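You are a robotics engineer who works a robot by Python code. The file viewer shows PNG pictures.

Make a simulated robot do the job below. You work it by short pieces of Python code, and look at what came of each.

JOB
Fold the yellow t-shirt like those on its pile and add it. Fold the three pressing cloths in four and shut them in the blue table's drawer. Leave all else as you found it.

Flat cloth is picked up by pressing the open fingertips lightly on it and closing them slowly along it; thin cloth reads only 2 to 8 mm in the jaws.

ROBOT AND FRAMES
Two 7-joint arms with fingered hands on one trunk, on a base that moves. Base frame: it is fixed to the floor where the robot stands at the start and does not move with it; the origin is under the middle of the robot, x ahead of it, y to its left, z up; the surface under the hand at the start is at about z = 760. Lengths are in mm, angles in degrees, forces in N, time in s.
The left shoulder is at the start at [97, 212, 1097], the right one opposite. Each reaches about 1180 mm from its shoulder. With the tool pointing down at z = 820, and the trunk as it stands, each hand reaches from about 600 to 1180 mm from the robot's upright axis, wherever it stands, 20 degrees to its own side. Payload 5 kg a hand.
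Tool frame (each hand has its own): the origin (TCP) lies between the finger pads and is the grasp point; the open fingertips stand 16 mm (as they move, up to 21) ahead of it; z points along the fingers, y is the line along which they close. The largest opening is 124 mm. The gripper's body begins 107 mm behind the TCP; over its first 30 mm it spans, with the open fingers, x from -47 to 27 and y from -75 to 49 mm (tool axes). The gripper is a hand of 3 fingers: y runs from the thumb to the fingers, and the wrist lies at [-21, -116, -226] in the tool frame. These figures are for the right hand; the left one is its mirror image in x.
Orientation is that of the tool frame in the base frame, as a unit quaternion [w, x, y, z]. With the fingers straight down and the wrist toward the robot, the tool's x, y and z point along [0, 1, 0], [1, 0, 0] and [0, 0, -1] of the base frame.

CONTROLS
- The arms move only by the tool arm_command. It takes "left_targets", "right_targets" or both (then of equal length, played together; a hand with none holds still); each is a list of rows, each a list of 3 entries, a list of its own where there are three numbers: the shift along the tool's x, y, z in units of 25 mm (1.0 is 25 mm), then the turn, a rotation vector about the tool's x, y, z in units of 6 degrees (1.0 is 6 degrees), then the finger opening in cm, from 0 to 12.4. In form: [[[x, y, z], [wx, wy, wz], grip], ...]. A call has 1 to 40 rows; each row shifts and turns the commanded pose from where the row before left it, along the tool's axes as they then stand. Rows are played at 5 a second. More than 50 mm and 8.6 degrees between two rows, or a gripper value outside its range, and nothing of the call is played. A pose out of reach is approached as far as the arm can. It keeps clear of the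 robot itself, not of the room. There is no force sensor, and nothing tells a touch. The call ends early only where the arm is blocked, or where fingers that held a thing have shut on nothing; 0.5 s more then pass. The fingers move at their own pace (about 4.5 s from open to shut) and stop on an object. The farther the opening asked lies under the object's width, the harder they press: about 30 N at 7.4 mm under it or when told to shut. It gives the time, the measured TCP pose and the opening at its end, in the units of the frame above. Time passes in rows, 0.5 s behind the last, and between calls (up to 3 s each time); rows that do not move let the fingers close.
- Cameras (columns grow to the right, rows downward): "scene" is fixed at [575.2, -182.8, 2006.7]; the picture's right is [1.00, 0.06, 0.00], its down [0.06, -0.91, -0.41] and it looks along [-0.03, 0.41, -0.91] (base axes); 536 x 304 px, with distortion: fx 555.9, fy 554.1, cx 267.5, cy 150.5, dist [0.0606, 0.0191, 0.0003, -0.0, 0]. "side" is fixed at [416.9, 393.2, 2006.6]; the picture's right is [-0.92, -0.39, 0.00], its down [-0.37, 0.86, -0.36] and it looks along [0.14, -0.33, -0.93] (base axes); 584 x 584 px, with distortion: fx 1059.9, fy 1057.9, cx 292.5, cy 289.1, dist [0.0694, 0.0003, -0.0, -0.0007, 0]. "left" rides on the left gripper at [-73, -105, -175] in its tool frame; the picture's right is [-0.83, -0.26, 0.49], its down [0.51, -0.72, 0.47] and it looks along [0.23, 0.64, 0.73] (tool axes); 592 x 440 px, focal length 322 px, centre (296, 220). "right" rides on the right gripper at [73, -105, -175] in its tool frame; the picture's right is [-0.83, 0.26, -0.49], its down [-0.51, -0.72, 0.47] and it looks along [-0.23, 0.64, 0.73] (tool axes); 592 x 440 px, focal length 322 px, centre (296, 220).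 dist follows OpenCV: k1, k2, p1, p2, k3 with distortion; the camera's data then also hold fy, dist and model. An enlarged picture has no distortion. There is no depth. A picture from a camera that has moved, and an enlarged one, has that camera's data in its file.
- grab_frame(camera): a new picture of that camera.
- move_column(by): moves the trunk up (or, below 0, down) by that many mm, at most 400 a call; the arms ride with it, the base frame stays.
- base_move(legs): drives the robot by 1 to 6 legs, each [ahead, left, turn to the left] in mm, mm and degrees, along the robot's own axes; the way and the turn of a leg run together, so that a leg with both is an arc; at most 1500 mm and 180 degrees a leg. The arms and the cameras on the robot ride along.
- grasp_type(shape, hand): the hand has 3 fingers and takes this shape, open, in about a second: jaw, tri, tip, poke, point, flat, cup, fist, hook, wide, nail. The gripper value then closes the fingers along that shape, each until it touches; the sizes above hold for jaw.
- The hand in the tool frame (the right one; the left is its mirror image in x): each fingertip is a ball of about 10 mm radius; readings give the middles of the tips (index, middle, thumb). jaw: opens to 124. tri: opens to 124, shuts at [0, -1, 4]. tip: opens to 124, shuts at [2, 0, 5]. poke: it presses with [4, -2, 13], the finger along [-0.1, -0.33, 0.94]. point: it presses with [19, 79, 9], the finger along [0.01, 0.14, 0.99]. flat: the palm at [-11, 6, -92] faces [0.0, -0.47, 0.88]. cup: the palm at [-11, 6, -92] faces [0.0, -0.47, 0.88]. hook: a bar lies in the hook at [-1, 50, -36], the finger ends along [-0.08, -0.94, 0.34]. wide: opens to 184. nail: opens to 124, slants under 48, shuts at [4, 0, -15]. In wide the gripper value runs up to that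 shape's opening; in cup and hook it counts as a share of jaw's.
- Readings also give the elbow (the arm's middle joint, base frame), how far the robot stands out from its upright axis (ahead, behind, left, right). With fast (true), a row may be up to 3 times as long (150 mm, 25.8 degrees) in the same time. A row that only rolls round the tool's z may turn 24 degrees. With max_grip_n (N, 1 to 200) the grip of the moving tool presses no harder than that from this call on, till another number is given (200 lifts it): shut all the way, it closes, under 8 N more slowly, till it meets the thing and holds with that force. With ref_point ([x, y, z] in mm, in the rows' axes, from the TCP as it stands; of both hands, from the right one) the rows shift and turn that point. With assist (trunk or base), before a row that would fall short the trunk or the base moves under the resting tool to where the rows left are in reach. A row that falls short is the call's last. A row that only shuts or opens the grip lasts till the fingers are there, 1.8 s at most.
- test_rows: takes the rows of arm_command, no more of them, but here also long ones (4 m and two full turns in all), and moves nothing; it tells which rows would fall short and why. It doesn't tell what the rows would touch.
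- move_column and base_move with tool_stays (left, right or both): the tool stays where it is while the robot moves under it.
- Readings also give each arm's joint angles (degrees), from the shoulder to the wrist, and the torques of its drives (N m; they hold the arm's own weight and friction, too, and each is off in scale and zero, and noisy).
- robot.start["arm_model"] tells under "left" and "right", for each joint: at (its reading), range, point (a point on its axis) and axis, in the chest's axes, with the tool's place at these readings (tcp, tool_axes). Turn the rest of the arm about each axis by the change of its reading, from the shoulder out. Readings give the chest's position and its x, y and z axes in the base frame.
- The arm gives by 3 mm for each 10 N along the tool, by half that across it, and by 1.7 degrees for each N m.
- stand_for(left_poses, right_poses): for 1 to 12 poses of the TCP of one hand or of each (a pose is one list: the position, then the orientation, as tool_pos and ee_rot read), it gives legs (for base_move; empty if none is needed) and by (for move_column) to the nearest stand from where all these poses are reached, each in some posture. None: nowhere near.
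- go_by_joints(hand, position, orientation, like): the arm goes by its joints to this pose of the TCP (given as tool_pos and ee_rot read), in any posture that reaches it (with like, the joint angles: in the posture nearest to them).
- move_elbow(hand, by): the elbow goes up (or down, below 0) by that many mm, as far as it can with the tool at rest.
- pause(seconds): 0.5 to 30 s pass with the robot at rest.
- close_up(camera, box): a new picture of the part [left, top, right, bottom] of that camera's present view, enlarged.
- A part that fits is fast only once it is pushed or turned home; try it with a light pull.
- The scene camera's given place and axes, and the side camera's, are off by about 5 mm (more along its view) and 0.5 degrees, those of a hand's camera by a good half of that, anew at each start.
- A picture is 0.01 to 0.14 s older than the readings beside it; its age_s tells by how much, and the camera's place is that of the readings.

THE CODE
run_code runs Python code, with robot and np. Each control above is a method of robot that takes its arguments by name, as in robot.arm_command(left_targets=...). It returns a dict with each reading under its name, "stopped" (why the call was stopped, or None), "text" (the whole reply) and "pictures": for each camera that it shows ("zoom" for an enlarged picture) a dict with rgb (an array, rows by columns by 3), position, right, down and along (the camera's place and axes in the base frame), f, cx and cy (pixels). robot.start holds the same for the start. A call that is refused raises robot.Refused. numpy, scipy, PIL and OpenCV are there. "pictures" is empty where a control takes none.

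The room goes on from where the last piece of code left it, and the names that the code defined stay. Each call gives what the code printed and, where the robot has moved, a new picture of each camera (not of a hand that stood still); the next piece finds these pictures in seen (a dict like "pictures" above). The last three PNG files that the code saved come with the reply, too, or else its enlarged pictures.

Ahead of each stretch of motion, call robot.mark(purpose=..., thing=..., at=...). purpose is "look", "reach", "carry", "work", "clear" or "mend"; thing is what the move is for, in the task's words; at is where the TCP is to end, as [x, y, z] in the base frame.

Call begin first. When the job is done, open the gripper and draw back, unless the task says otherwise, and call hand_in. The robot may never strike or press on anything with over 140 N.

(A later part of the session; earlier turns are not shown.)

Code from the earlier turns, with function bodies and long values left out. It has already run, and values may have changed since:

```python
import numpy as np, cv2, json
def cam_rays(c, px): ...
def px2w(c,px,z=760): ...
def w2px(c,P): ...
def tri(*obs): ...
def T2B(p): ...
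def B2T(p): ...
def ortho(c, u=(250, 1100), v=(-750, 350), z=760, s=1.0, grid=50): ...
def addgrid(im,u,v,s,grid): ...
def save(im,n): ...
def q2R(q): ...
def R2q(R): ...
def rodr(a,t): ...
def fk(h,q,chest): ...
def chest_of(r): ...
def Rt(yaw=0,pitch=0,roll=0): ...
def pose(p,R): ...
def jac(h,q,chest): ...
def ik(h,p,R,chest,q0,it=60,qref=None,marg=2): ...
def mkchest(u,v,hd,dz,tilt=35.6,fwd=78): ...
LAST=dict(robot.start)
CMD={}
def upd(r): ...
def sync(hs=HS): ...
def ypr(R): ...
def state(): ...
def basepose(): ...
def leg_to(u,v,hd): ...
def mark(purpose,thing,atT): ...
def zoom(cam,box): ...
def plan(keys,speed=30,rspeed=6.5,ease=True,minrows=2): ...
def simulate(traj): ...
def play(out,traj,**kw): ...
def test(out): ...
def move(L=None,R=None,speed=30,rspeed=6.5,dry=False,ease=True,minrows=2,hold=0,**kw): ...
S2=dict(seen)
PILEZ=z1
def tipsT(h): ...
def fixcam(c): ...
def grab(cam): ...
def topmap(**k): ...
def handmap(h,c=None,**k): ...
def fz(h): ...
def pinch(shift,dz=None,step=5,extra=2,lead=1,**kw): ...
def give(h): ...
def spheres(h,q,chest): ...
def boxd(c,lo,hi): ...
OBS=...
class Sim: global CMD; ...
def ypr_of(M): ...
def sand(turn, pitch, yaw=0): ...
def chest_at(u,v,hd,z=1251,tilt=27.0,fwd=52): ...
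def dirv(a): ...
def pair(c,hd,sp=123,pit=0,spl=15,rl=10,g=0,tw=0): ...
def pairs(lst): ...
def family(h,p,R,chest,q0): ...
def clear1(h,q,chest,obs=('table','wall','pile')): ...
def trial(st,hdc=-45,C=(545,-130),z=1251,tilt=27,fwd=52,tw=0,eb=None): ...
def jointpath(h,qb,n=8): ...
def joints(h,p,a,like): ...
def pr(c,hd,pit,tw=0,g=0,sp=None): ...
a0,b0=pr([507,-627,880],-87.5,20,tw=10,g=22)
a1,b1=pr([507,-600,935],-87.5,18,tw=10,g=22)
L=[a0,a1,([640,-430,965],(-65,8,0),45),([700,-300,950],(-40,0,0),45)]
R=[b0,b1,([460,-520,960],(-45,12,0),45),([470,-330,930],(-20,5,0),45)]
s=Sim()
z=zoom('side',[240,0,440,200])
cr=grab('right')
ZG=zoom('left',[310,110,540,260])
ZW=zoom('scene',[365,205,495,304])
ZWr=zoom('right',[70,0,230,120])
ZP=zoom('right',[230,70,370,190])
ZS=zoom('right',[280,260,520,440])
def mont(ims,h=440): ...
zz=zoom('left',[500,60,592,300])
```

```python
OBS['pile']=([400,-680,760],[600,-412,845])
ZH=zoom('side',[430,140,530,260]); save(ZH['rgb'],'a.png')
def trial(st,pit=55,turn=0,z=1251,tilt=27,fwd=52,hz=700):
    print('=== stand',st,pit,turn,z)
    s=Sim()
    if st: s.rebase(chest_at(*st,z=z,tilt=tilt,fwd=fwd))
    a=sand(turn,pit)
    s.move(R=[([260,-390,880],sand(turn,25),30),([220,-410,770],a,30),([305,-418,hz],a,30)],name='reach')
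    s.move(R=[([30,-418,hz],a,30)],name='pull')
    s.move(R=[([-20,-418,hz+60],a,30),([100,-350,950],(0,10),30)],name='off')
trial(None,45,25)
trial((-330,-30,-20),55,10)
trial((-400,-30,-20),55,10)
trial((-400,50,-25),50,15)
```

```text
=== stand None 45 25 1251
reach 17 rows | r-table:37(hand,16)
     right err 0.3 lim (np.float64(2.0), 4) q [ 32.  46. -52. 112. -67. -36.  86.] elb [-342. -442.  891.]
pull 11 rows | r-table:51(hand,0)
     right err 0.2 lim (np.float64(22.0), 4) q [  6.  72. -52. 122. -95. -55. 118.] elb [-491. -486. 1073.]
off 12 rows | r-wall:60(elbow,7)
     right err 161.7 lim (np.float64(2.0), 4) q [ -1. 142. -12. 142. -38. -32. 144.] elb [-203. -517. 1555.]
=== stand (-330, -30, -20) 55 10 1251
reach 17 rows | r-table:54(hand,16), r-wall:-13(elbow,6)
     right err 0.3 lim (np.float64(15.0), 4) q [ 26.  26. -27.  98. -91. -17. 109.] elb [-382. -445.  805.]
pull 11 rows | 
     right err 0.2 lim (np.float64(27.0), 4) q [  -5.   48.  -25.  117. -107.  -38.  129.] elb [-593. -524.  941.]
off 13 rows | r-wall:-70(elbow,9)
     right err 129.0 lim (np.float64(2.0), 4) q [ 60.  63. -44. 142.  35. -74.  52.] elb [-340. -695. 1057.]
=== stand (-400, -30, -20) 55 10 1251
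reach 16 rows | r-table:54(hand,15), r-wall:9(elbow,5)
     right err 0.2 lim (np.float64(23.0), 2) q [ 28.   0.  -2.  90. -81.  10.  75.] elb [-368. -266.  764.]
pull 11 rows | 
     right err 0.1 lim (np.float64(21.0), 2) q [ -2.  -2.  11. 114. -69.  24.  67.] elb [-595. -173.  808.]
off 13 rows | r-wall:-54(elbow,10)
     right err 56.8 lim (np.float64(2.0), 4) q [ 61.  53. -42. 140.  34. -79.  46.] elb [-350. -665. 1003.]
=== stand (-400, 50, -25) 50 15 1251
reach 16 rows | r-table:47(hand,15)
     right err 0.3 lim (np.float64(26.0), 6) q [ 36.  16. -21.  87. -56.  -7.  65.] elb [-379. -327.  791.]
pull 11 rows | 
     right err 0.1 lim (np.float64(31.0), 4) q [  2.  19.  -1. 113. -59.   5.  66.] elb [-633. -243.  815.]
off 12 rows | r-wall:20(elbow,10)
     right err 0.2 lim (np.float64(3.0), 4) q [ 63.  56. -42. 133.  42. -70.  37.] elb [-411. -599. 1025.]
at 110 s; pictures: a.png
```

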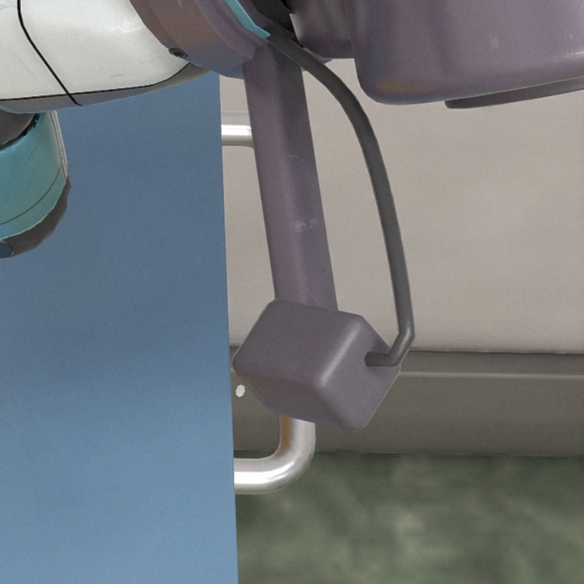

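```python
def trace(s,h,keys,**k):
    global CMD
    old=CMD; CMD=s.cmd
    try: out,traj=plan({h:keys},**k)
    finally: CMD=old
    for i,(p,Rm,g) in enumerate(traj[h]):
        s.q[h],e,pts=ik(h,p,Rm,s.chest,s.q[h]); print(B2T(p).round(),s.q[h].round(),round(e,1),B2T(pts[3]).round(),round(clear1(h,s.q[h],s.chest)))
    s.cmd[h]=list(traj[h][-1])
print(B2T(fk('right',LAST['right_joint angles'],chest_of(LAST))[2][1]),B2T(fk('left',LAST['left_joint angles'],chest_of(LAST))[2][1]))
s=Sim(); a=sand(20,45)
trace(s,'right',[([340,-390,850],sand(20,25),30),([255,-415,780],a,30)])
trace(s,'right',[([305,-418,700],a,30)])
trace(s,'right',[([30,-418,700],a,30)])
```

```text
[-189.4 -153.4 1242.2] [  66.3  184.  1242.1]
[ 458. -336.  924.] [ 73.  25. -52. 117.  24. -89.  42.] 0.0 [ -30. -496.  946.] 124
[ 435. -349.  911.] [ 71.  29. -55. 121.  20. -85.  39.] 0.0 [ -65. -510.  946.] 110
[ 412. -360.  898.] [ 68.  34. -56. 124.  16. -80.  37.] 0.0 [-105. -521.  945.] 99
[ 389. -370.  883.] [ 65.  38. -57. 127.  11. -74.  36.] 0.0 [-149. -528.  945.] 92
[ 367. -380.  868.] [ 61.  43. -58. 130.   5. -67.  36.] 0.0 [-196. -532.  947.] 88
[ 344. -389.  853.] [ 56.  48. -57. 131.  -1. -59.  39.] 0.0 [-243. -531.  951.] 89
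[ 322. -396.  837.] [ 50.  51. -56. 131.  -9. -51.  44.] 0.0 [-288. -524.  955.] 96
[ 300. -403.  819.] [ 42.  54. -53. 130. -20. -43.  51.] 0.1 [-331. -510.  954.] 110
[ 279. -409.  801.] [ 33.  54. -47. 129. -34. -36.  61.] 0.2 [-371. -485.  947.] 135
[ 262. -413.  787.] [ 25.  53. -41. 127. -47. -31.  71.] 0.1 [-400. -454.  933.] 166
[ 255. -415.  780.] [ 20.  51. -37. 126. -54. -29.  76.] 0.0 [-412. -435.  924.] 185
[ 262. -415.  769.] [ 21.  50. -37. 124. -55. -28.  76.] 0.0 [-406. -429.  915.] 191
[ 276. -416.  747.] [ 22.  47. -38. 120. -57. -26.  77.] 0.0 [-394. -416.  897.] 204
[ 290. -417.  724.] [ 22.  44. -38. 116. -60. -24.  79.] 0.0 [-381. -402.  879.] 218
[ 300. -418.  708.] [ 23.  41. -37. 114. -63. -22.  80.] 0.0 [-370. -391.  867.] 208
[ 305. -418.  700.] [ 23.  40. -37. 112. -64. -21.  81.] 0.2 [-365. -386.  861.] 203
[ 291. -418.  700.] [ 21.  41. -36. 113. -66. -21.  82.] 0.0 [-379. -382.  865.] 217
[ 262. -418.  700.] [ 16.  42. -33. 115. -70. -20.  86.] 0.0 [-406. -374.  875.] 246
[ 233. -418.  700.] [ 12.  43. -30. 117. -76. -19.  91.] 0.0 [-432. -365.  887.] 251
[ 205. -418.  700.] [  7.  45. -27. 118. -82. -19.  98.] 0.0 [-456. -358.  900.] 254
[ 176. -418.  700.] [  3.  47. -25. 119. -89. -20. 105.] 0.0 [-479. -358.  919.] 254
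[ 147. -418.  700.] [ -1.  50. -24. 120. -95. -22. 112.] 0.0 [-499. -365.  943.] 251
[ 119. -418.  700.] [ -4.  53. -24. 121. -99. -26. 117.] 0.0 [-515. -377.  969.] 243
[  90. -418.  700.] [  -7.   57.  -23.  121. -102.  -29.  122.] 0.0 [-528. -389.  997.] 231
[  62. -418.  700.] [ -11.   60.  -23.  122. -105.  -34.  125.] 0.0 [-538. -400. 1024.] 220
[  40. -418.  700.] [ -14.   62.  -23.  122. -107.  -37.  128.] 0.0 [-544. -409. 1044.] 211
[  30. -418.  700.] [ -15.   64.  -22.  121. -107.  -38.  129.] 0.0 [-546. -413. 1053.] 207
at 110 s; pictures: none, as the robot has not moved
```

```python
mark('reach',"blue table's drawer",[240,-415,775])
RH1=grab('right')
move(R=[([340,-390,860],sand(18,22),32),([240,-415,775],sand(15,40),32)],speed=[32,26]); state()
ZH=zoom('side',[430,140,530,260]); save(ZH['rgb'],'a.png')
```

```text
left T [ 700.3 -300.   949.8] ypr [-40.3   0.2   0.1] err [ 0.3  0.  -0.2] w 43.5 elb [ 515.9  209.1 1075.9] tipz [934.9 934.4 936.6]
    q [ 88.2  41.1 -55.7  93.1  45.2 -75.6  39.6] tq [46.   7.5 19.1  6.4 -0.8  1.1  0.2]
right T [ 239.9 -415.2  776. ] ypr [ -9.8  41.1 -11.3] err [-0.1 -0.2  1. ] w 30.6 elb [-422.8 -451.6  947. ] tipz [777.3 781.7 745.7]
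    q [ 20.   54.7 -35.2 127.2 -38.7 -25.1  67.4] tq [13.6 19.1  9.8 12.1 -0.3  0.6  0.1]
at 112 s; pictures: scene, right, side, a.png
```

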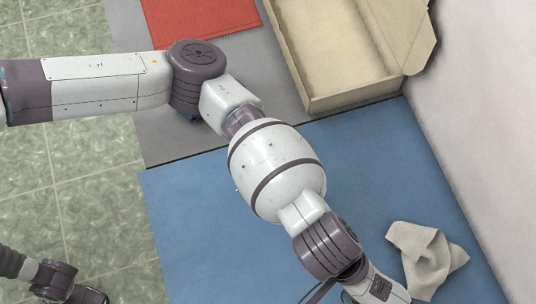

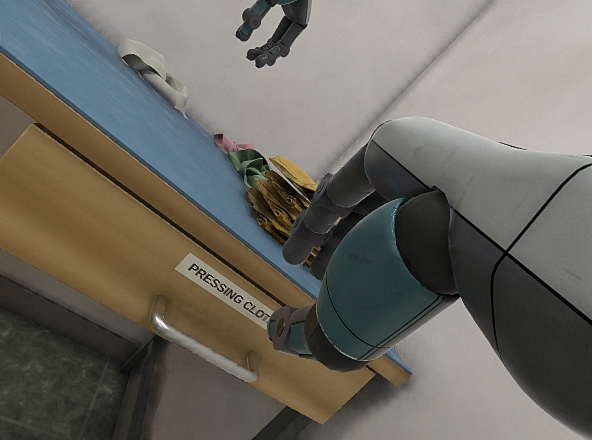

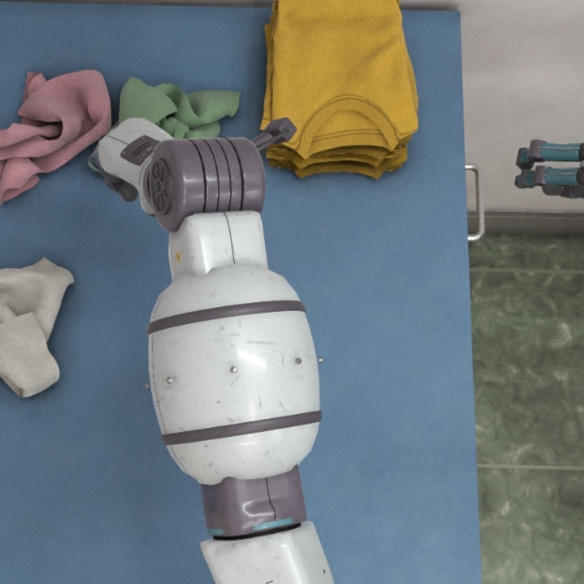

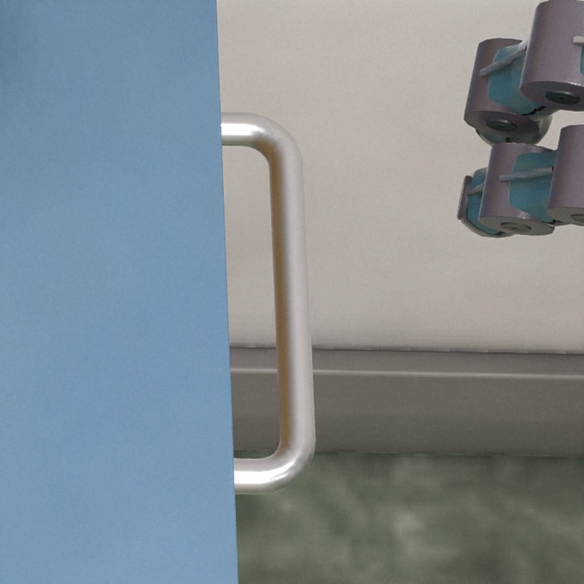

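```python
cr=grab('right'); ZR=zoom('right',[120,240,340,420]); save(ZR['rgb'],'a.png')
def px2u(c,px,u):
    d=B2T(cam_rays(c,px)); o=B2T(c['position']); return o+d*((u-o[0])/d[:,0])[:,None]
ZHf=fixcam(ZH)
for a,b in [([291,468],[159,324]),([280,135],[251,378])]:
    X,e=tri((ZHf,a),(cr,b));print('bar',B2T(X),e)
print('top edge',B2T(px2w(cr,[[0,51],[160,170],[412,374]],760)))
for u in (325,335): print(u,'front corners',px2u(cr,[[33,123],[375,374],[322,424],[160,303],[252,358],[0,95],[400,385]],u).round().tolist())
save(zoom('right',[220,130,340,280])['rgb'],'b.png')
```

```text
bar [ 297.  -383.7  665.8] [1.1, 1.1]
bar [ 297.  -488.9  663.7] [2.9, 2.9]
top edge [[ 303.2 -202.4  760. ]
 [ 317.4 -306.8  760. ]
 [ 301.5 -644.6  760. ]]
325 front corners [[325.0, -229.0, 729.0], [325.0, -633.0, 726.0], [325.0, -633.0, 636.0], [325.0, -380.0, 664.0], [325.0, -491.0, 664.0], [325.0, -207.0, 732.0], [325.0, -679.0, 733.0]]
335 front corners [[335.0, -227.0, 726.0], [335.0, -646.0, 722.0], [335.0, -646.0, 629.0], [335.0, -383.0, 658.0], [335.0, -498.0, 658.0], [335.0, -203.0, 728.0], [335.0, -693.0, 730.0]]
at 112 s; pictures: a.png, b.png
```

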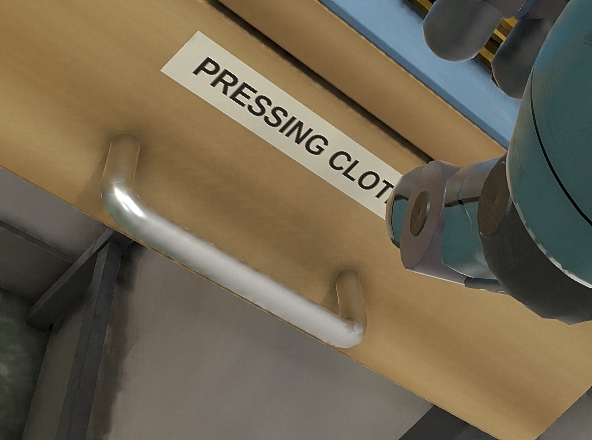

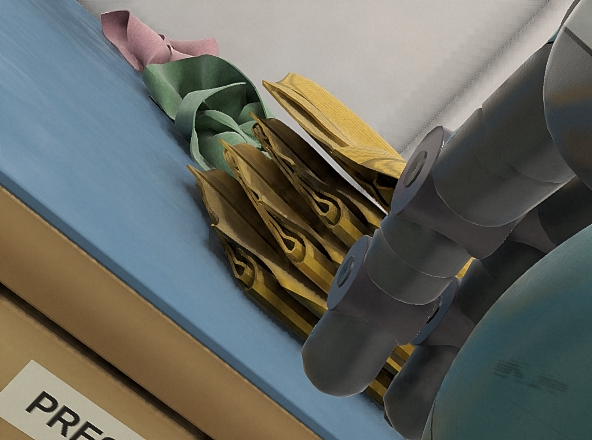

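```python
AH=sand(10,52); zt=B2T(Rt(*AH)[:,2]); BAR=np.array([295,-433,665.])
s=Sim()
trace(s,'right',[(BAR-zt*70+[0,0,15],AH,26),(BAR-zt*28,AH,26)])
trace(s,'right',[(BAR+zt*4,AH,26)])
trace(s,'right',[(BAR+zt*4-[270,0,0],AH,26)])
```

```text
[ 240. -416.  764.] [ 15.  50. -29. 124. -47. -17.  73.] 0.1 [-434. -414.  922.] 206
[ 240. -418.  742.] [  6.  34. -13. 118. -62.   3.  80.] 0.0 [-434. -294.  854.] 235
[ 241. -421.  721.] [  5.  24.  -6. 114. -63.  15.  76.] 0.1 [-410. -224.  822.] 229
[ 251. -424.  702.] [  6.  21.  -6. 110. -63.  17.  74.] 0.0 [-392. -212.  811.] 226
[ 266. -427.  688.] [  8.  19.  -6. 108. -63.  18.  72.] 0.0 [-373. -209.  802.] 223
[ 273. -428.  682.] [  9.  19.  -6. 106. -63.  19.  72.] 0.2 [-364. -208.  798.] 222
[ 282. -430.  676.] [ 10.  18.  -6. 105. -63.  19.  71.] 0.3 [-354. -207.  794.] 220
[ 290. -432.  669.] [ 11.  17.  -7. 103. -63.  20.  70.] 0.3 [-344. -206.  791.] 218
[ 298. -434.  663.] [ 12.  16.  -7. 102. -63.  20.  70.] 0.3 [-334. -205.  787.] 217
[ 284. -434.  663.] [ 11.  16.  -5. 102. -62.  21.  69.] 0.2 [-344. -200.  790.] 217
[ 256. -434.  663.] [  8.  16.  -3. 104. -61.  23.  68.] 0.0 [-364. -188.  796.] 217
[ 228. -434.  663.] [  5.  16.  -1. 105. -60.  25.  67.] 0.0 [-383. -177.  803.] 217
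[ 200. -434.  663.] [  2.  16.   2. 107. -58.  27.  66.] 0.0 [-401. -165.  811.] 217
[ 172. -434.  663.] [ -1.  16.   4. 107. -57.  30.  65.] 0.0 [-417. -153.  820.] 217
[ 143. -434.  663.] [ -4.  16.   7. 108. -55.  32.  64.] 0.0 [-433. -141.  829.] 217
[ 115. -434.  663.] [ -6.  16.   9. 109. -54.  35.  63.] 0.0 [-448. -130.  838.] 217
[  87. -434.  663.] [ -9.  16.  12. 109. -52.  37.  61.] 0.0 [-461. -119.  848.] 217
[  59. -434.  663.] [-11.  15.  14. 109. -50.  40.  60.] 0.0 [-474. -109.  858.] 217
[  38. -434.  663.] [-13.  15.  16. 109. -49.  42.  60.] 0.0 [-483. -102.  866.] 217
[  28. -434.  663.] [-13.  15.  17. 109. -48.  43.  59.] 0.1 [-487.  -99.  870.] 217
at 112 s; pictures: none, as the robot has not moved
```

```python
def runpath(s,h,keys,**k):
    global CMD
    old=CMD; CMD=s.cmd
    try: out,traj=plan({h:keys},**k)
    finally: CMD=old
    Q=[];E=[];EL=[]
    for i,(p,Rm,g) in enumerate(traj[h]):
        s.q[h],e,pts=ik(h,p,Rm,s.chest,s.q[h]); Q.append(s.q[h]);E.append(e);EL.append(B2T(pts[3]))
    s.cmd[h]=list(traj[h][-1]); return np.array(Q),max(E),np.array(EL)
for pit,tn in [(42,15),(45,20),(48,25),(50,30),(44,10),(40,5)]:
    AH=sand(tn,pit); zt=B2T(Rt(*AH)[:,2]); s=Sim()
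    Q,E,EL=runpath(s,'right',[(BAR-zt*70+[0,0,15],AH,26),(BAR+zt*3,AH,26)]); Q2,E2,EL2=runpath(s,'right',[(BAR+zt*3-[270,0,0],AH,26)])
    print(pit,tn,'max j6',Q[:,5].max().round(),Q2[:,5].max().round(),'at grip',Q[-1].round(),EL[-1].round(),'end',Q2[-1].round(),EL2[-1].round())
```

```text
42 15 max j6 -10.0 26.0 at grip [ 20.  37. -30. 108. -54. -10.  72.] [-369. -361.  848.] end [-18.  22.  12. 116. -55.  26.  63.] [-528. -129.  903.]
45 20 max j6 -6.0 32.0 at grip [ 15.  28. -22. 107. -70.  -6.  77.] [-366. -288.  817.] end [-16.  11.  17. 115. -59.  32.  59.] [-483.  -56.  875.]
48 25 max j6 -9.0 -13.0 at grip [ 14.  27. -24. 106. -99. -12. 102.] [-365. -279.  813.] end [ -12.   57.  -25.  114. -115.  -42.  132.] [-543. -382. 1011.]
50 30 max j6 -18.0 -22.0 at grip [  15.   28.  -28.  105. -101.  -21.  102.] [-362. -285.  814.] end [ -11.   55.  -26.  113. -114.  -46.  127.] [-542. -364.  994.]
44 10 max j6 -1.0 29.0 at grip [ 18.  35. -25. 106. -54.  -1.  74.] [-370. -346.  841.] end [-17.  25.  11. 114. -48.  29.  62.] [-535. -158.  909.]
40 5 max j6 -4.0 23.0 at grip [ 25.  44. -35. 106. -40.  -4.  71.] [-364. -417.  881.] end [-18.  37.   6. 115. -40.  23.  62.] [-559. -239.  948.]
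at 112 s; pictures: none, as the robot has not moved
```

```python
AH=sand(30,50); zt=B2T(Rt(*AH)[:,2]); BAR=np.array([295,-430,665.])
mark('reach',"blue table's drawer",list(BAR))
move(R=[(BAR-zt*75+[0,0,15],AH,26),(BAR-zt*30,AH,26)],speed=[22,14]); state()
cr=grab('right'); ZR=zoom('right',[170,170,400,380]); im=ZR['rgb'].copy()
for p in w2px(ZR,T2B([[295,v,665] for v in range(-385,-490,-15)])): cv2.circle(im,(int(p[0]),int(p[1])),4,(255,0,0),-1)
save(im,'a.png'); save(zoom('side',[430,140,560,260])['rgb'],'b.png')
```

```text
left T [ 699.8 -300.3  949.5] ypr [-40.3   0.2   0.1] err [-0.2 -0.3 -0.5] w 43.5 elb [ 515.8  209.2 1076.8] tipz [934.6 934.1 936.3]
    q [ 88.1  41.  -55.7  93.   45.1 -75.5  39.6] tq [44.1  8.3 19.7  5.6 -0.7  1.3  0.2]
right T [ 275.3 -414.8  682.3] ypr [-23.7  53.9 -18.7] err [0.2 0.2 0.6] w 27.0 elb [-387.7 -297.8  830.2] tipz [683.1 692.9 652.1]
    q [ 12.9  31.5 -29.8 109.6 -94.6 -23.8  96.3] tq [ 8.3 10.8  5.7 14.7 -0.3 -0.6  0.2]
at 115 s; pictures: scene, right, side, a.png, b.png
```

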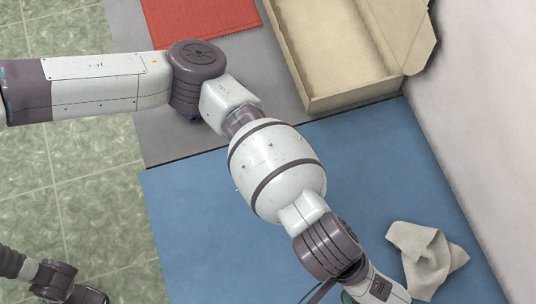

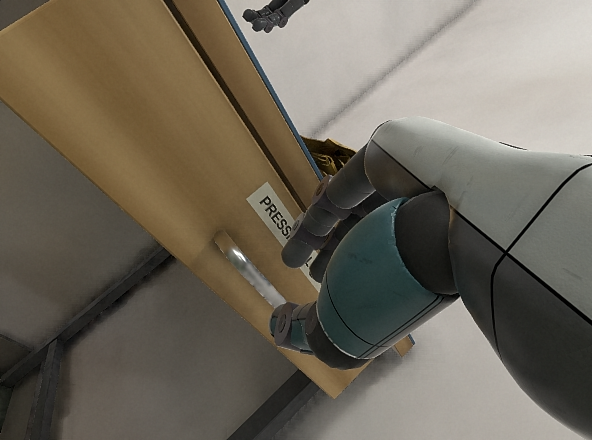

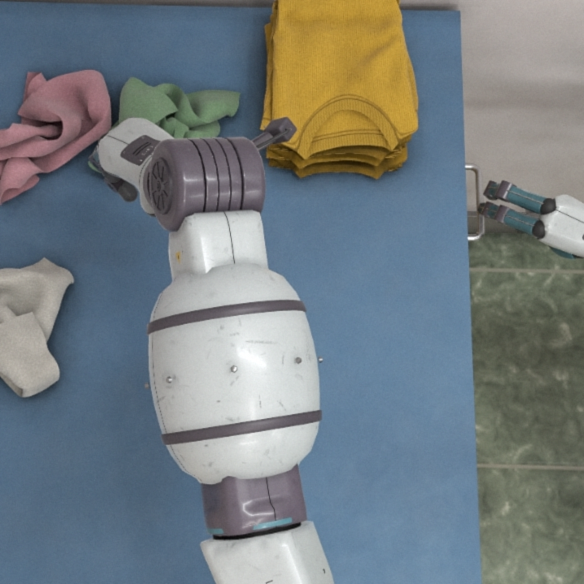

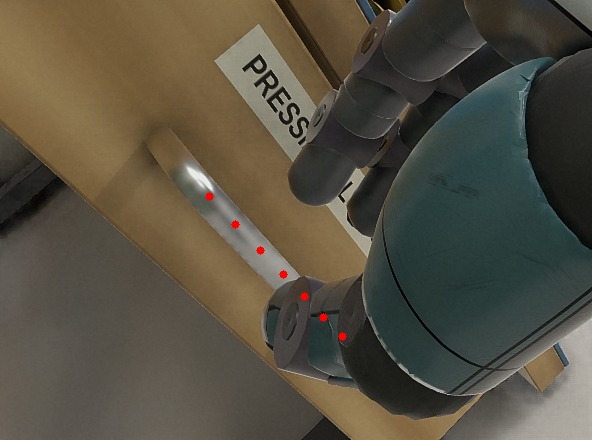

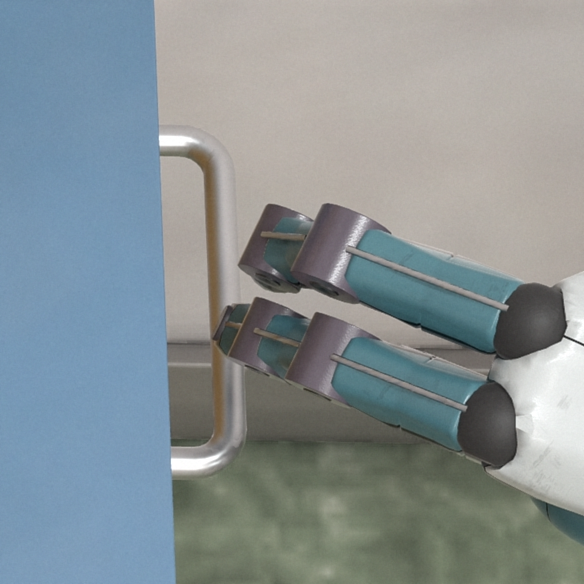

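```python
yt=B2T(Rt(*AH)[:,1]); G=BAR+zt*6-yt*2
mark('reach',"blue table's drawer",list(G))
move(R=[(BAR-zt*8-yt*3,AH,26),(G,AH,18)],speed=[11,6])
r=play({'right':[[[0,0,0],[0,0,0],0]]*2},{'right':[(CMD['right'][0],CMD['right'][1],0)]*2},max_grip_n=40); state(); print(LAST['right_fingertips'])
save(fz('right'),'a.png')
```

```text
left T [ 700.3 -300.2  949.2] ypr [-40.3   0.2   0.1] err [ 0.3 -0.2 -0.8] w 43.5 elb [ 515.8  209.2 1076.8] tipz [934.3 933.8 936. ]
    q [ 88.1  41.  -55.7  93.   45.2 -75.5  39.6] tq [45.4  8.2 19.9  6.  -0.6  1.2  0.3]
right T [ 298.5 -432.7  659.3] ypr [-23.7  53.8 -19. ] err [ 0.8  0.3 -0.8] w 10.5 elb [-360.6 -310.8  822. ] tipz [653.1 663.6 641.4]
    q [ 17.2  30.8 -31.9 104.  -97.9 -24.3 101.1] tq [12.  10.5  6.4 15.7 -0.3 -1.4  0.3]
[[7.5, 10.3, 2.8], [-14.3, 15.3, 3.7], [0.7, -9.2, 1.2]]
at 118 s; pictures: scene, right, side, a.png
```

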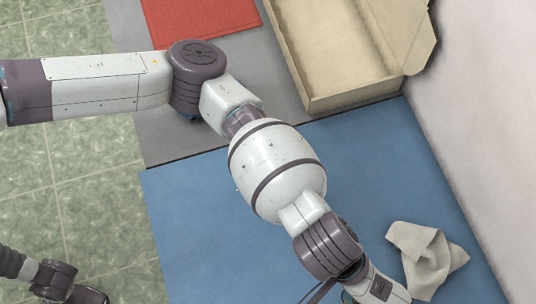

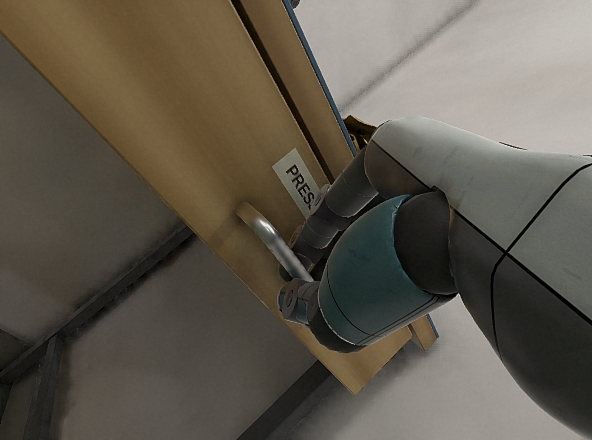

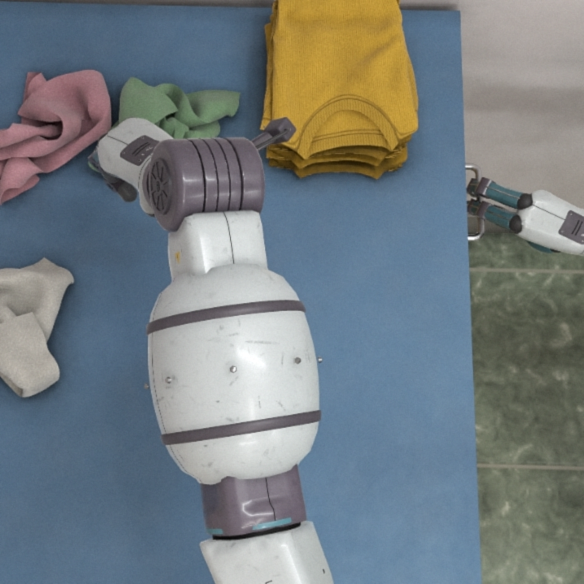

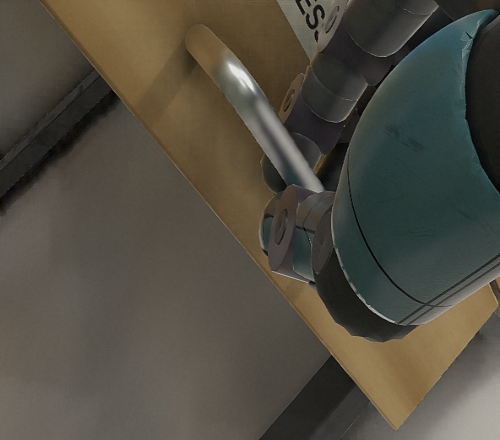

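```python
mark('work',"blue table's drawer",list(G-[200,0,0]))
move(R=[(G-[20,0,0],AH,0),(G-[200,0,0],AH,0)],speed=[7,18]); state(); print(LAST['right_fingertips'])
```

```text
left T [ 701.1 -300.4  948.6] ypr [-40.3   0.2   0.1] err [ 1.1 -0.4 -1.4] w 43.5 elb [ 515.8  209.2 1076.8] tipz [933.7 933.2 935.4]
    q [ 88.1  41.1 -55.7  93.   45.2 -75.5  39.6] tq [44.9  8.5 19.1  4.6 -0.8  1.2  0.2]
right T [ 101.7 -433.8  659.3] ypr [-23.8  53.7 -19.2] err [ 4.  -0.8 -0.8] w 9.3 elb [-502.4 -361.9  944.2] tipz [653.8 664.3 642.8]
    q [  -1.1   50.1  -30.8  112.4 -108.7  -40.5  119.7] tq [-4.1 20.1  6.3 11.4 -0.3 -2.6  0.2]
[[6.9, 11.0, 2.9], [-15.8, 15.4, 3.5], [0.2, -7.9, 0.7]]
at 121 s; pictures: scene, right, side
```

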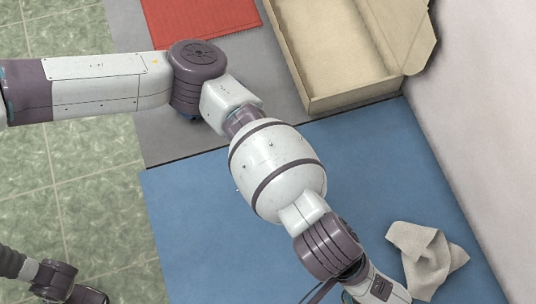

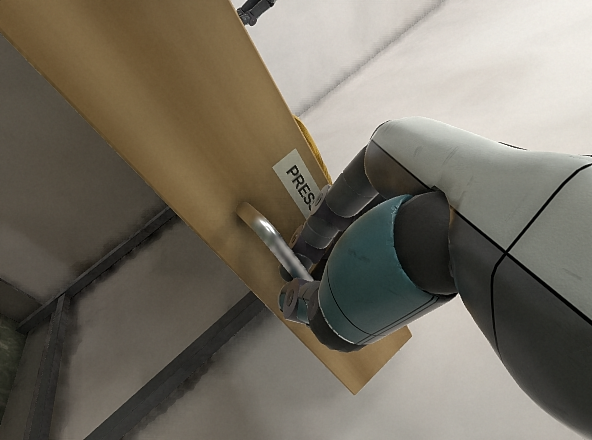

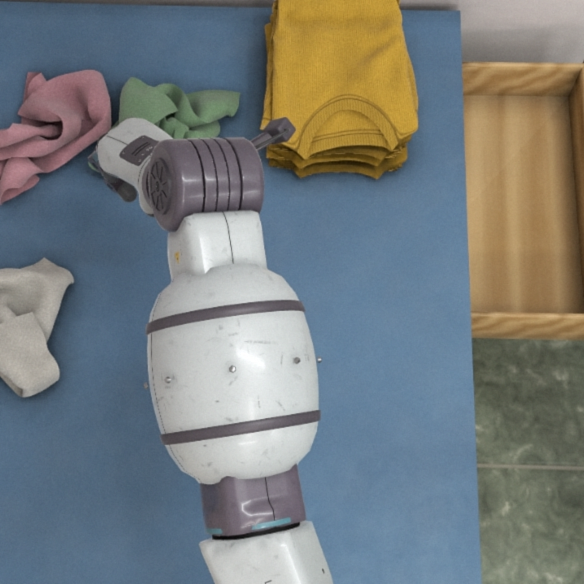

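```python
mark('work',"blue table's drawer",list(G-[255,0,0]))
move(R=[(G-[255,0,0],AH,0)],speed=10); state(); print(LAST['right_fingertips'])
zd=fixcam(zoom('side',[400,40,584,360]))
save(np.hstack([ortho(zd,u=(40,360),v=(-680,-200),z=648,s=1.4,grid=40),ortho(zd,u=(40,360),v=(-680,-200),z=718,s=1.4,grid=40)]),'a.png')
```

```text
left T [ 701.1 -300.4  948.4] ypr [-40.3   0.2   0.1] err [ 1.1 -0.4 -1.6] w 43.5 elb [ 515.9  208.9 1076. ] tipz [933.5 933.  935.2]
    q [ 88.1  41.  -55.7  93.   45.2 -75.5  39.6] tq [45.6  7.8 19.9  6.3 -0.7  1.1  0.2]
right T [  47.1 -434.3  659.5] ypr [-23.8  53.8 -19.1] err [ 4.4 -1.3 -0.6] w 9.3 elb [-526.7 -377.1  983.9] tipz [654.  664.5 643. ]
    q [  -6.7   55.   -30.5  112.9 -111.   -46.7  124. ] tq [-5.4 21.3  4.9  9.8 -0.3 -2.9  0.3]
[[6.9, 11.0, 2.9], [-15.8, 15.4, 3.5], [0.2, -7.9, 0.7]]
at 123 s; pictures: scene, right, side, a.png
```

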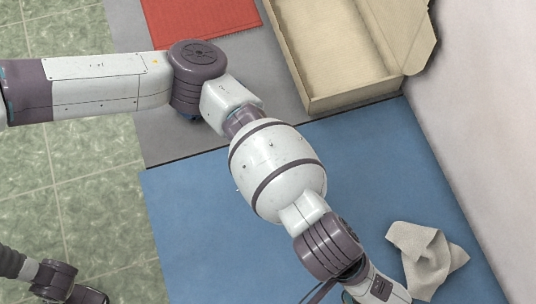

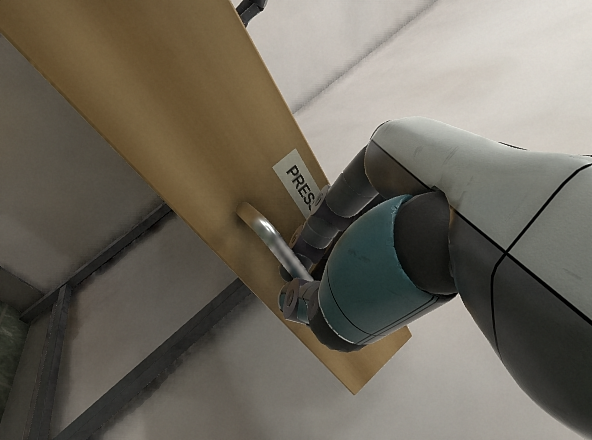

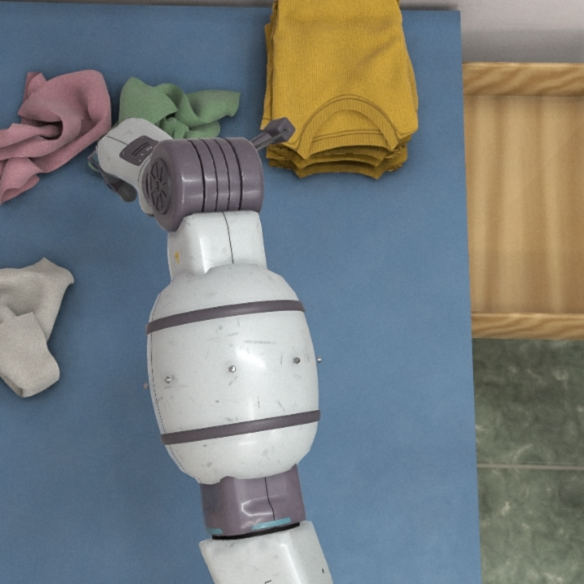

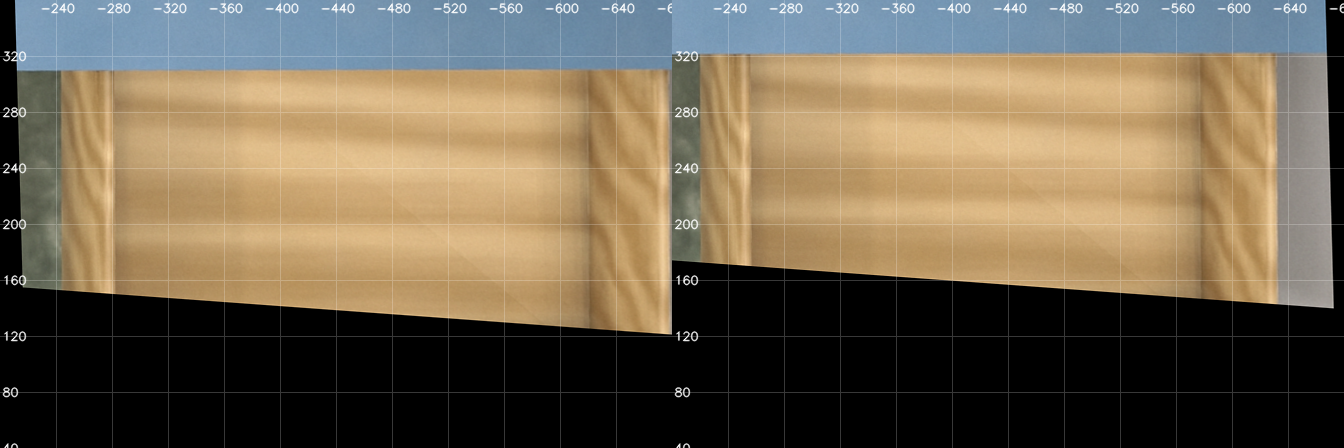

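```python
ZG=zoom('left',[310,110,540,260]); print(ZG['rgb'].shape); save(cv2.resize(ZG['rgb'],None,fx=2,fy=2,interpolation=cv2.INTER_CUBIC),'a.png')
sdf=fixcam(S2['side']); k=ZG['rgb'].shape[0]/520
for n,a,b in [('G1',[650,195],[239.5,92]),('G2',[525,374],[224,146]),('G3',[122,412],[117,181]),('G4',[373,225],[177,111])]:
    X,e=tri((ZG,np.array(a)*k),(sdf,b)); print(n,B2T(X),e,B2T(px2w(ZG,[np.array(a)*k],765)))
save(np.hstack([ortho(ZG,u=(600,860),v=(-620,-380),z=768,s=2.5,grid=20),ortho(sdf,u=(600,860),v=(-620,-380),z=768,s=2.5,grid=20)]),'b.png')
```

```text
(440, 592, 3)
G1 [ 630.5 -542.4  768.8] [0.0, 0.0] [[ 631.1 -545.1  765. ]]
G2 [ 647.7 -461.5  767.5] [0.8, 0.8] [[ 648.6 -463.5  765. ]]
G3 [ 781.7 -400.   780.4] [1.1, 1.1] [[ 791.7 -406.2  765. ]]
G4 [ 708.1 -494.3  799.1] [1.1, 1.1] [[ 722.3 -517.3  765. ]]
at 123 s; pictures: a.png, b.png
```

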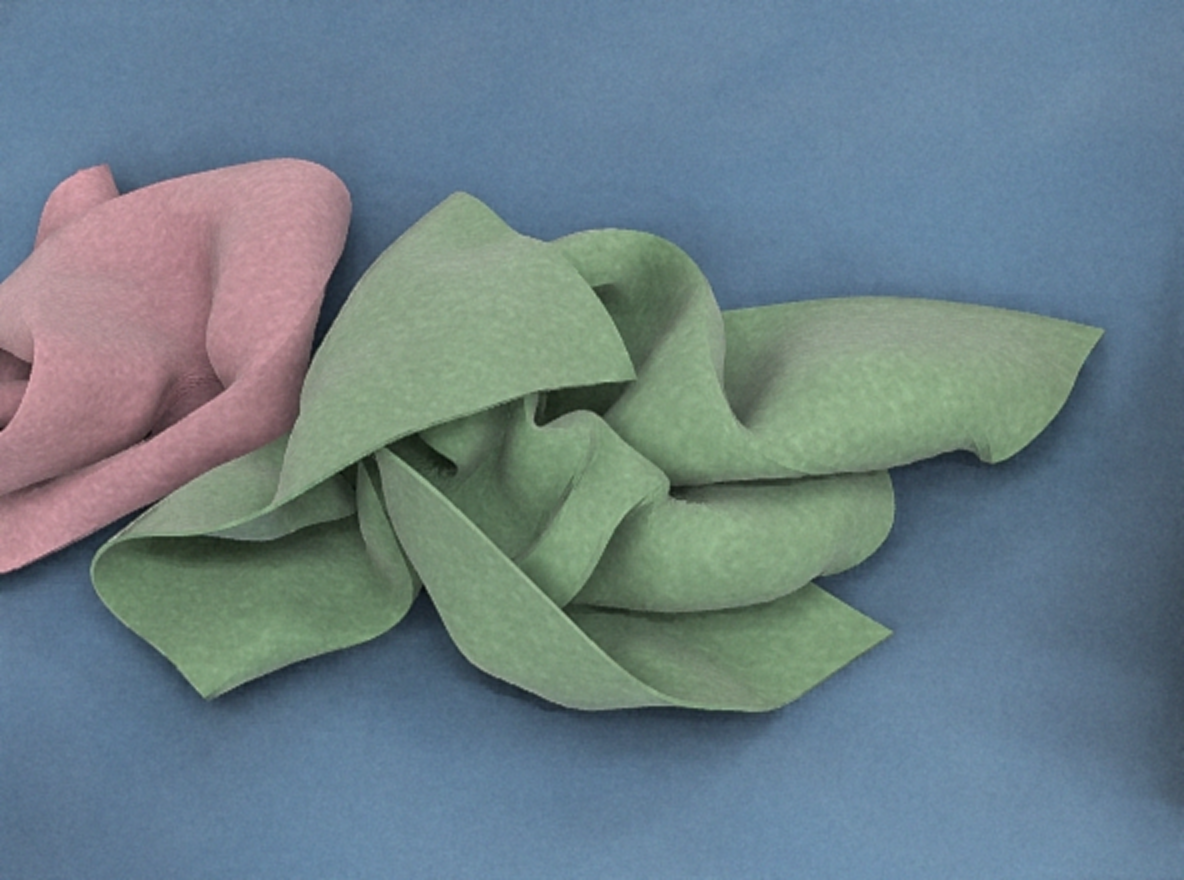

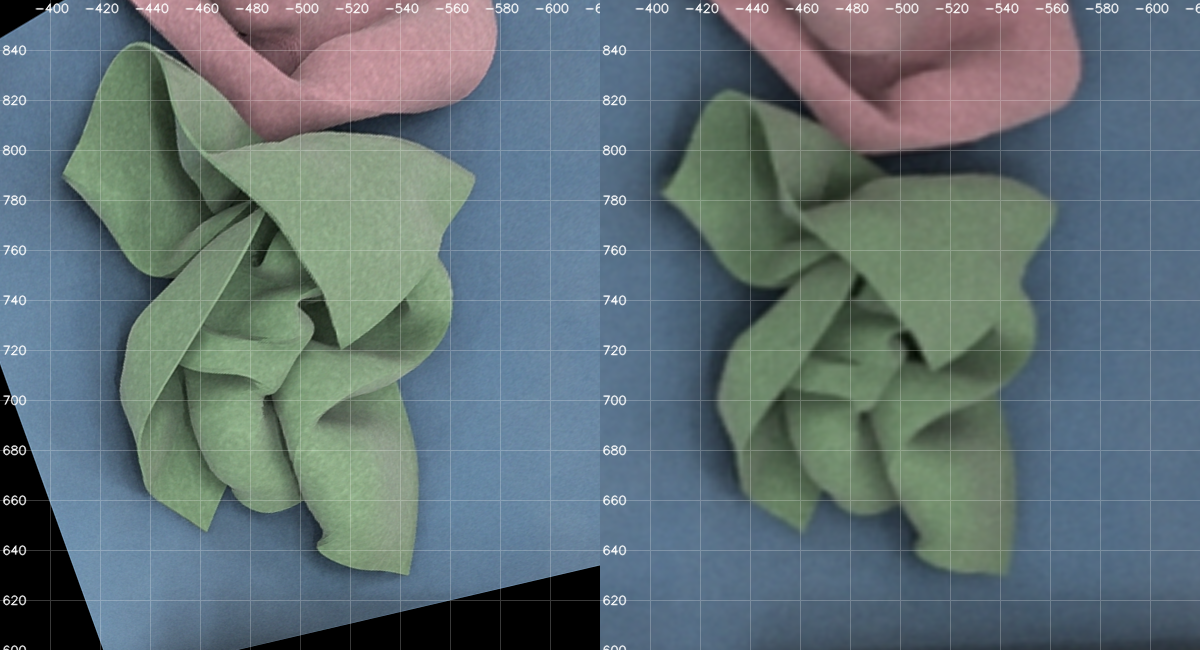

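```python
OBS['drawer']=([72,-636,630],[329,-228,729])
G0=B2T(CMD['right'][0])
s=Sim()
Rk=[(G0+[4,0,0],AH,28),(G0+[4,0,0]-zt*38,AH,28),([10,-415,770],sand(28,48),28),([130,-410,815],sand(25,42),28),([300,-380,860],sand(15,25),36),([430,-330,900],(-15,8),36)]
trace(s,'right',Rk,speed=[3,14,30,35,35,35])
Lk=[([660,-490,870],(-60,0,-8),40),([650,-528,805],(-62,0,-8),40)]
s.move(L=Lk)
```

```text
[  45. -433.  660.] [  -7.   55.  -31.  113. -111.  -47.  125.] 0.0 [-527. -378.  986.] 242
[  47. -433.  660.] [  -7.   55.  -31.  113. -111.  -47.  125.] 0.0 [-526. -377.  985.] 243
[  39. -426.  664.] [  -8.   56.  -30.  114. -111.  -48.  124.] 0.1 [-531. -377.  991.] 243
[  27. -417.  673.] [ -10.   57.  -30.  116. -111.  -49.  123.] 0.0 [-539. -378. 1003.] 242
[  20. -414.  686.] [ -13.   58.  -29.  118. -110.  -50.  122.] 0.0 [-544. -383. 1017.] 237
[  15. -414.  716.] [ -16.   62.  -26.  122. -107.  -50.  120.] 0.0 [-551. -399. 1044.] 221
[  11. -415.  751.] [ -21.   66.  -23.  127. -103.  -51.  118.] 0.0 [-552. -422. 1080.] 198
[  11. -415.  774.] [-24.  70. -20. 131. -99. -52. 116.] 0.0 [-548. -441. 1107.] 179
[  31. -414.  788.] [-22.  70. -19. 133. -94. -49. 112.] 0.0 [-544. -445. 1105.] 175
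[  69. -413.  799.] [-16.  67. -19. 136. -85. -42. 103.] 0.1 [-540. -435. 1076.] 185
[ 110. -411.  810.] [ -8.  63. -21. 137. -71. -36.  90.] 0.3 [-525. -428. 1038.] 192
[ 144. -409.  819.] [  1.  62. -25. 138. -57. -36.  77.] 0.1 [-500. -439. 1014.] 181
[ 177. -405.  828.] [ 11.  62. -31. 139. -43. -37.  66.] 0.0 [-468. -460. 1001.] 160
[ 209. -400.  837.] [ 22.  61. -38. 139. -29. -40.  56.] 0.0 [-430. -484.  991.] 136
[ 242. -393.  845.] [ 33.  59. -44. 138. -15. -44.  48.] 0.1 [-387. -504.  981.] 116
[ 274. -386.  853.] [ 42.  56. -48. 137.  -4. -49.  42.] 0.1 [-340. -518.  970.] 102
[ 306. -379.  862.] [ 49.  52. -50. 135.   4. -56.  38.] 0.1 [-290. -525.  956.] 95
[ 337. -369.  871.] [ 55.  46. -52. 133.  11. -63.  36.] 0.1 [-237. -526.  943.] 94
[ 367. -358.  880.] [ 60.  41. -52. 130.  16. -70.  36.] 0.0 [-183. -521.  934.] 99
[ 397. -345.  889.] [ 64.  35. -52. 126.  20. -77.  38.] 0.0 [-131. -512.  928.] 108
[ 420. -335.  897.] [ 66.  31. -51. 123.  23. -81.  39.] 0.0 [ -93. -502.  926.] 118
[ 430. -330.  900.] [ 67.  29. -51. 121.  24. -83.  40.] 0.0 [ -76. -497.  926.] 123
 12 rows | l-pile:35(thumb,11), L-R:54(fore/hand,11)
     left err 0.2 lim (np.float64(38.0), 2) q [ 89.  15. -59.  55.  57. -54.  10.] elb [ 460.    3. 1034.]
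at 123 s; pictures: none, as the robot has not moved
```

```python
state()
mark('clear',"blue table's drawer",[400,-335,885])
Rk=[(G0+[4,0,0],AH,28),(G0+[4,0,0]-zt*38,AH,28),([10,-415,770],sand(28,48),28),([130,-410,815],sand(25,42),28),([300,-380,860],sand(15,25),36),([395,-340,885],(-12,12),36)]
move(R=Rk[:1],speed=2,minrows=4,ease=False)
move(R=Rk[1:],speed=[14,30,35,35,35]); 
mark('reach','green pressing cloth',[650,-528,808])
move(L=[([662,-485,872],(-58,0,-8),40),([651,-527,808],(-62,0,-8),40)],speed=[32,20]); state()
save(handmap('left',z=768,s=3,half=100),'a.png'); save(fz('left'),'b.png')
```

```text
left T [ 701.1 -300.4  948.4] ypr [-40.3   0.2   0.1] err [ 1.1 -0.4 -1.6] w 43.5 elb [ 515.9  208.9 1076. ] tipz [933.5 933.  935.2]
    q [ 88.1  41.  -55.7  93.   45.2 -75.5  39.6] tq [45.6  7.8 19.9  6.3 -0.7  1.1  0.2]
right T [  47.1 -434.3  659.5] ypr [-23.8  53.8 -19.1] err [ 4.4 -1.3 -0.6] w 9.3 elb [-526.7 -377.1  983.9] tipz [654.  664.5 643. ]
    q [  -6.7   55.   -30.5  112.9 -111.   -46.7  124. ] tq [-5.4 21.3  4.9  9.8 -0.3 -2.9  0.3]
left T [ 650.5 -526.3  806.5] ypr [-62.2  -0.2  -8. ] err [-0.5  0.7 -1.5] w 39.9 elb [ 459.8    3.3 1035. ] tipz [792.8 789.4 792.1]
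    q [ 88.6  14.9 -58.6  55.4  57.1 -54.2   9.1] tq [55.4  2.2 14.6  7.9  0.1  1.4  0.2]
right T [ 394.5 -340.1  884.5] ypr [-12.1  12.    0.2] err [-0.5 -0.1 -0.5] w 34.8 elb [-137.9 -481.1  895.1] tipz [875.4 875.2 864.5]
    q [ 58.   31.7 -44.5 125.7  22.  -77.5  34.3] tq [30.3  5.2 11.2  9.7 -0.5  1.7  0.3]
at 132 s; pictures: scene, right, left, side, a.png, b.png
```

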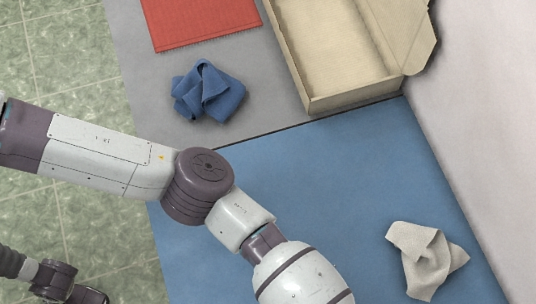

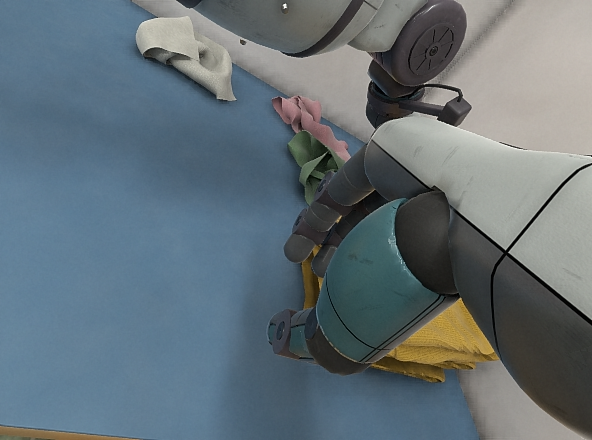

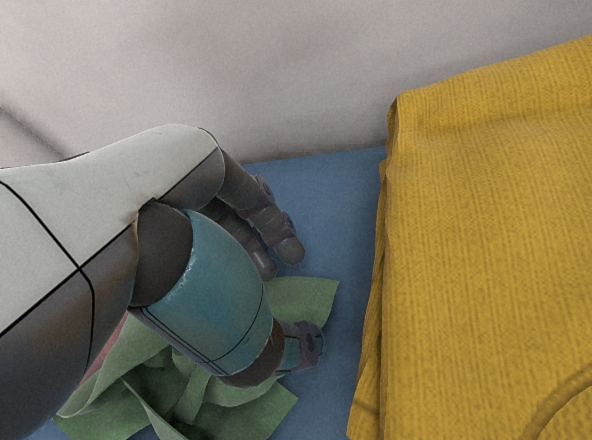

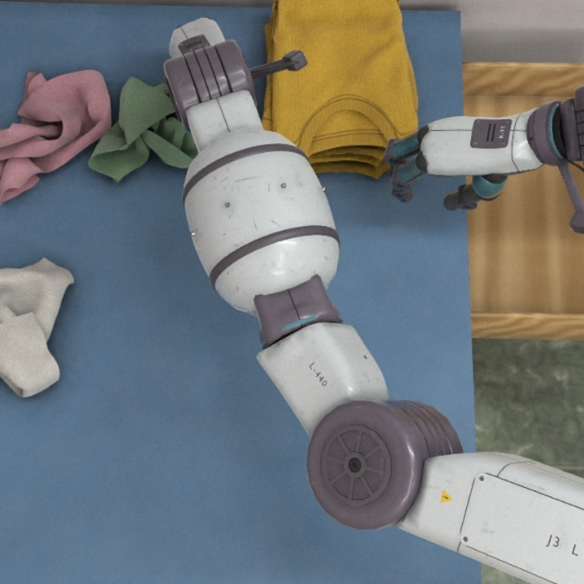

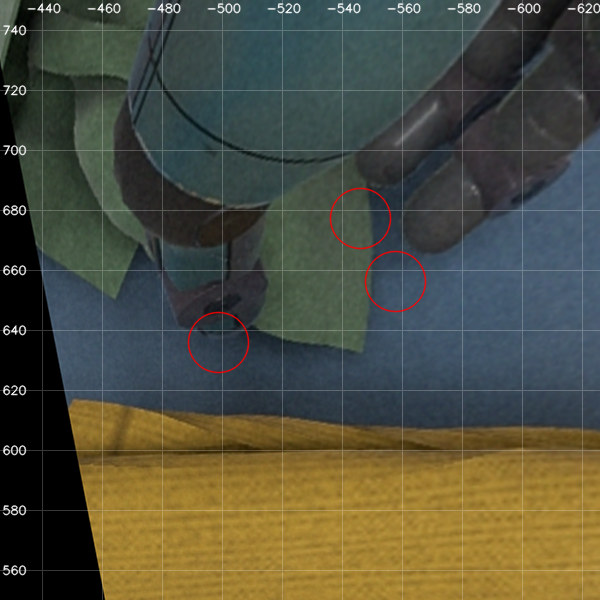

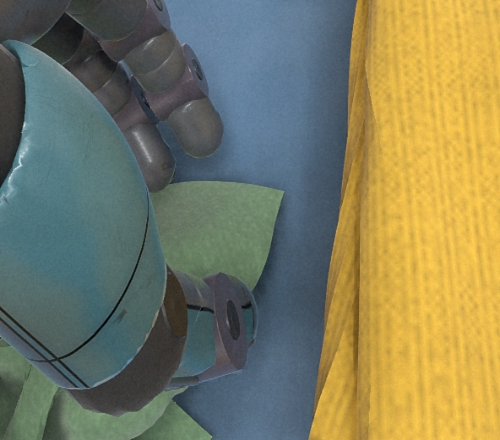

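```python
mark('reach','green pressing cloth',[651,-531,781])
move(L=[([651,-531,781],(-62,0,-5),40)],speed=9); state()
dz={'left':float(np.clip(0.5-give('left'),-4,3))}; print(dz)
pinch({'left':0},dz=dz,max_grip_n=14,lead=0); state(); print(LAST['left_fingertips'])
save(fz('left'),'b.png')
```

```text
left T [ 650.4 -531.2  781.8] ypr [-62.    0.   -5.1] err [-0.6 -0.2  0.8] w 39.9 elb [ 451.7   -6.6 1029.1] tipz [767.7 766.6 767.2]
    q [ 88.   13.5 -59.9  53.4  53.8 -52.3   9.5] tq [51.3  1.5 13.4  7.5  0.1  1.3  0.2]
right T [ 394.4 -340.   884.7] ypr [-12.1  12.    0.2] err [-0.6 -0.  -0.3] w 34.8 elb [-137.9 -481.1  895.1] tipz [875.6 875.4 864.7]
    q [ 58.   31.7 -44.5 125.7  22.  -77.5  34.3] tq [30.2  4.7 11.5  9.4 -0.6  1.8  0.2]
{'left': -0.2999999999999545}
left T [ 650.6 -531.   781.1] ypr [-62.   -0.1  -5.1] err [-0.4  0.  -0.2] w 8.7 elb [ 451.6   -6.4 1028. ] tipz [767.8 766.2 770. ]
    q [ 88.   13.5 -59.9  53.4  53.8 -52.3   9.5] tq [53.7  2.4 13.4  8.   0.1  1.4  0.1]
right T [ 394.5 -340.1  884.5] ypr [-12.1  12.    0.2] err [-0.5 -0.1 -0.5] w 34.8 elb [-137.9 -481.1  895.1] tipz [875.4 875.2 864.5]
    q [ 58.   31.7 -44.5 125.7  22.  -77.5  34.3] tq [31.1  5.6 11.2  9.5 -0.6  1.7  0.1]
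[[-7.4, 13.8, 4.0], [15.3, 11.1, 3.5], [-1.0, -6.2, 1.2]]
at 136 s; pictures: scene, left, side, b.png
```

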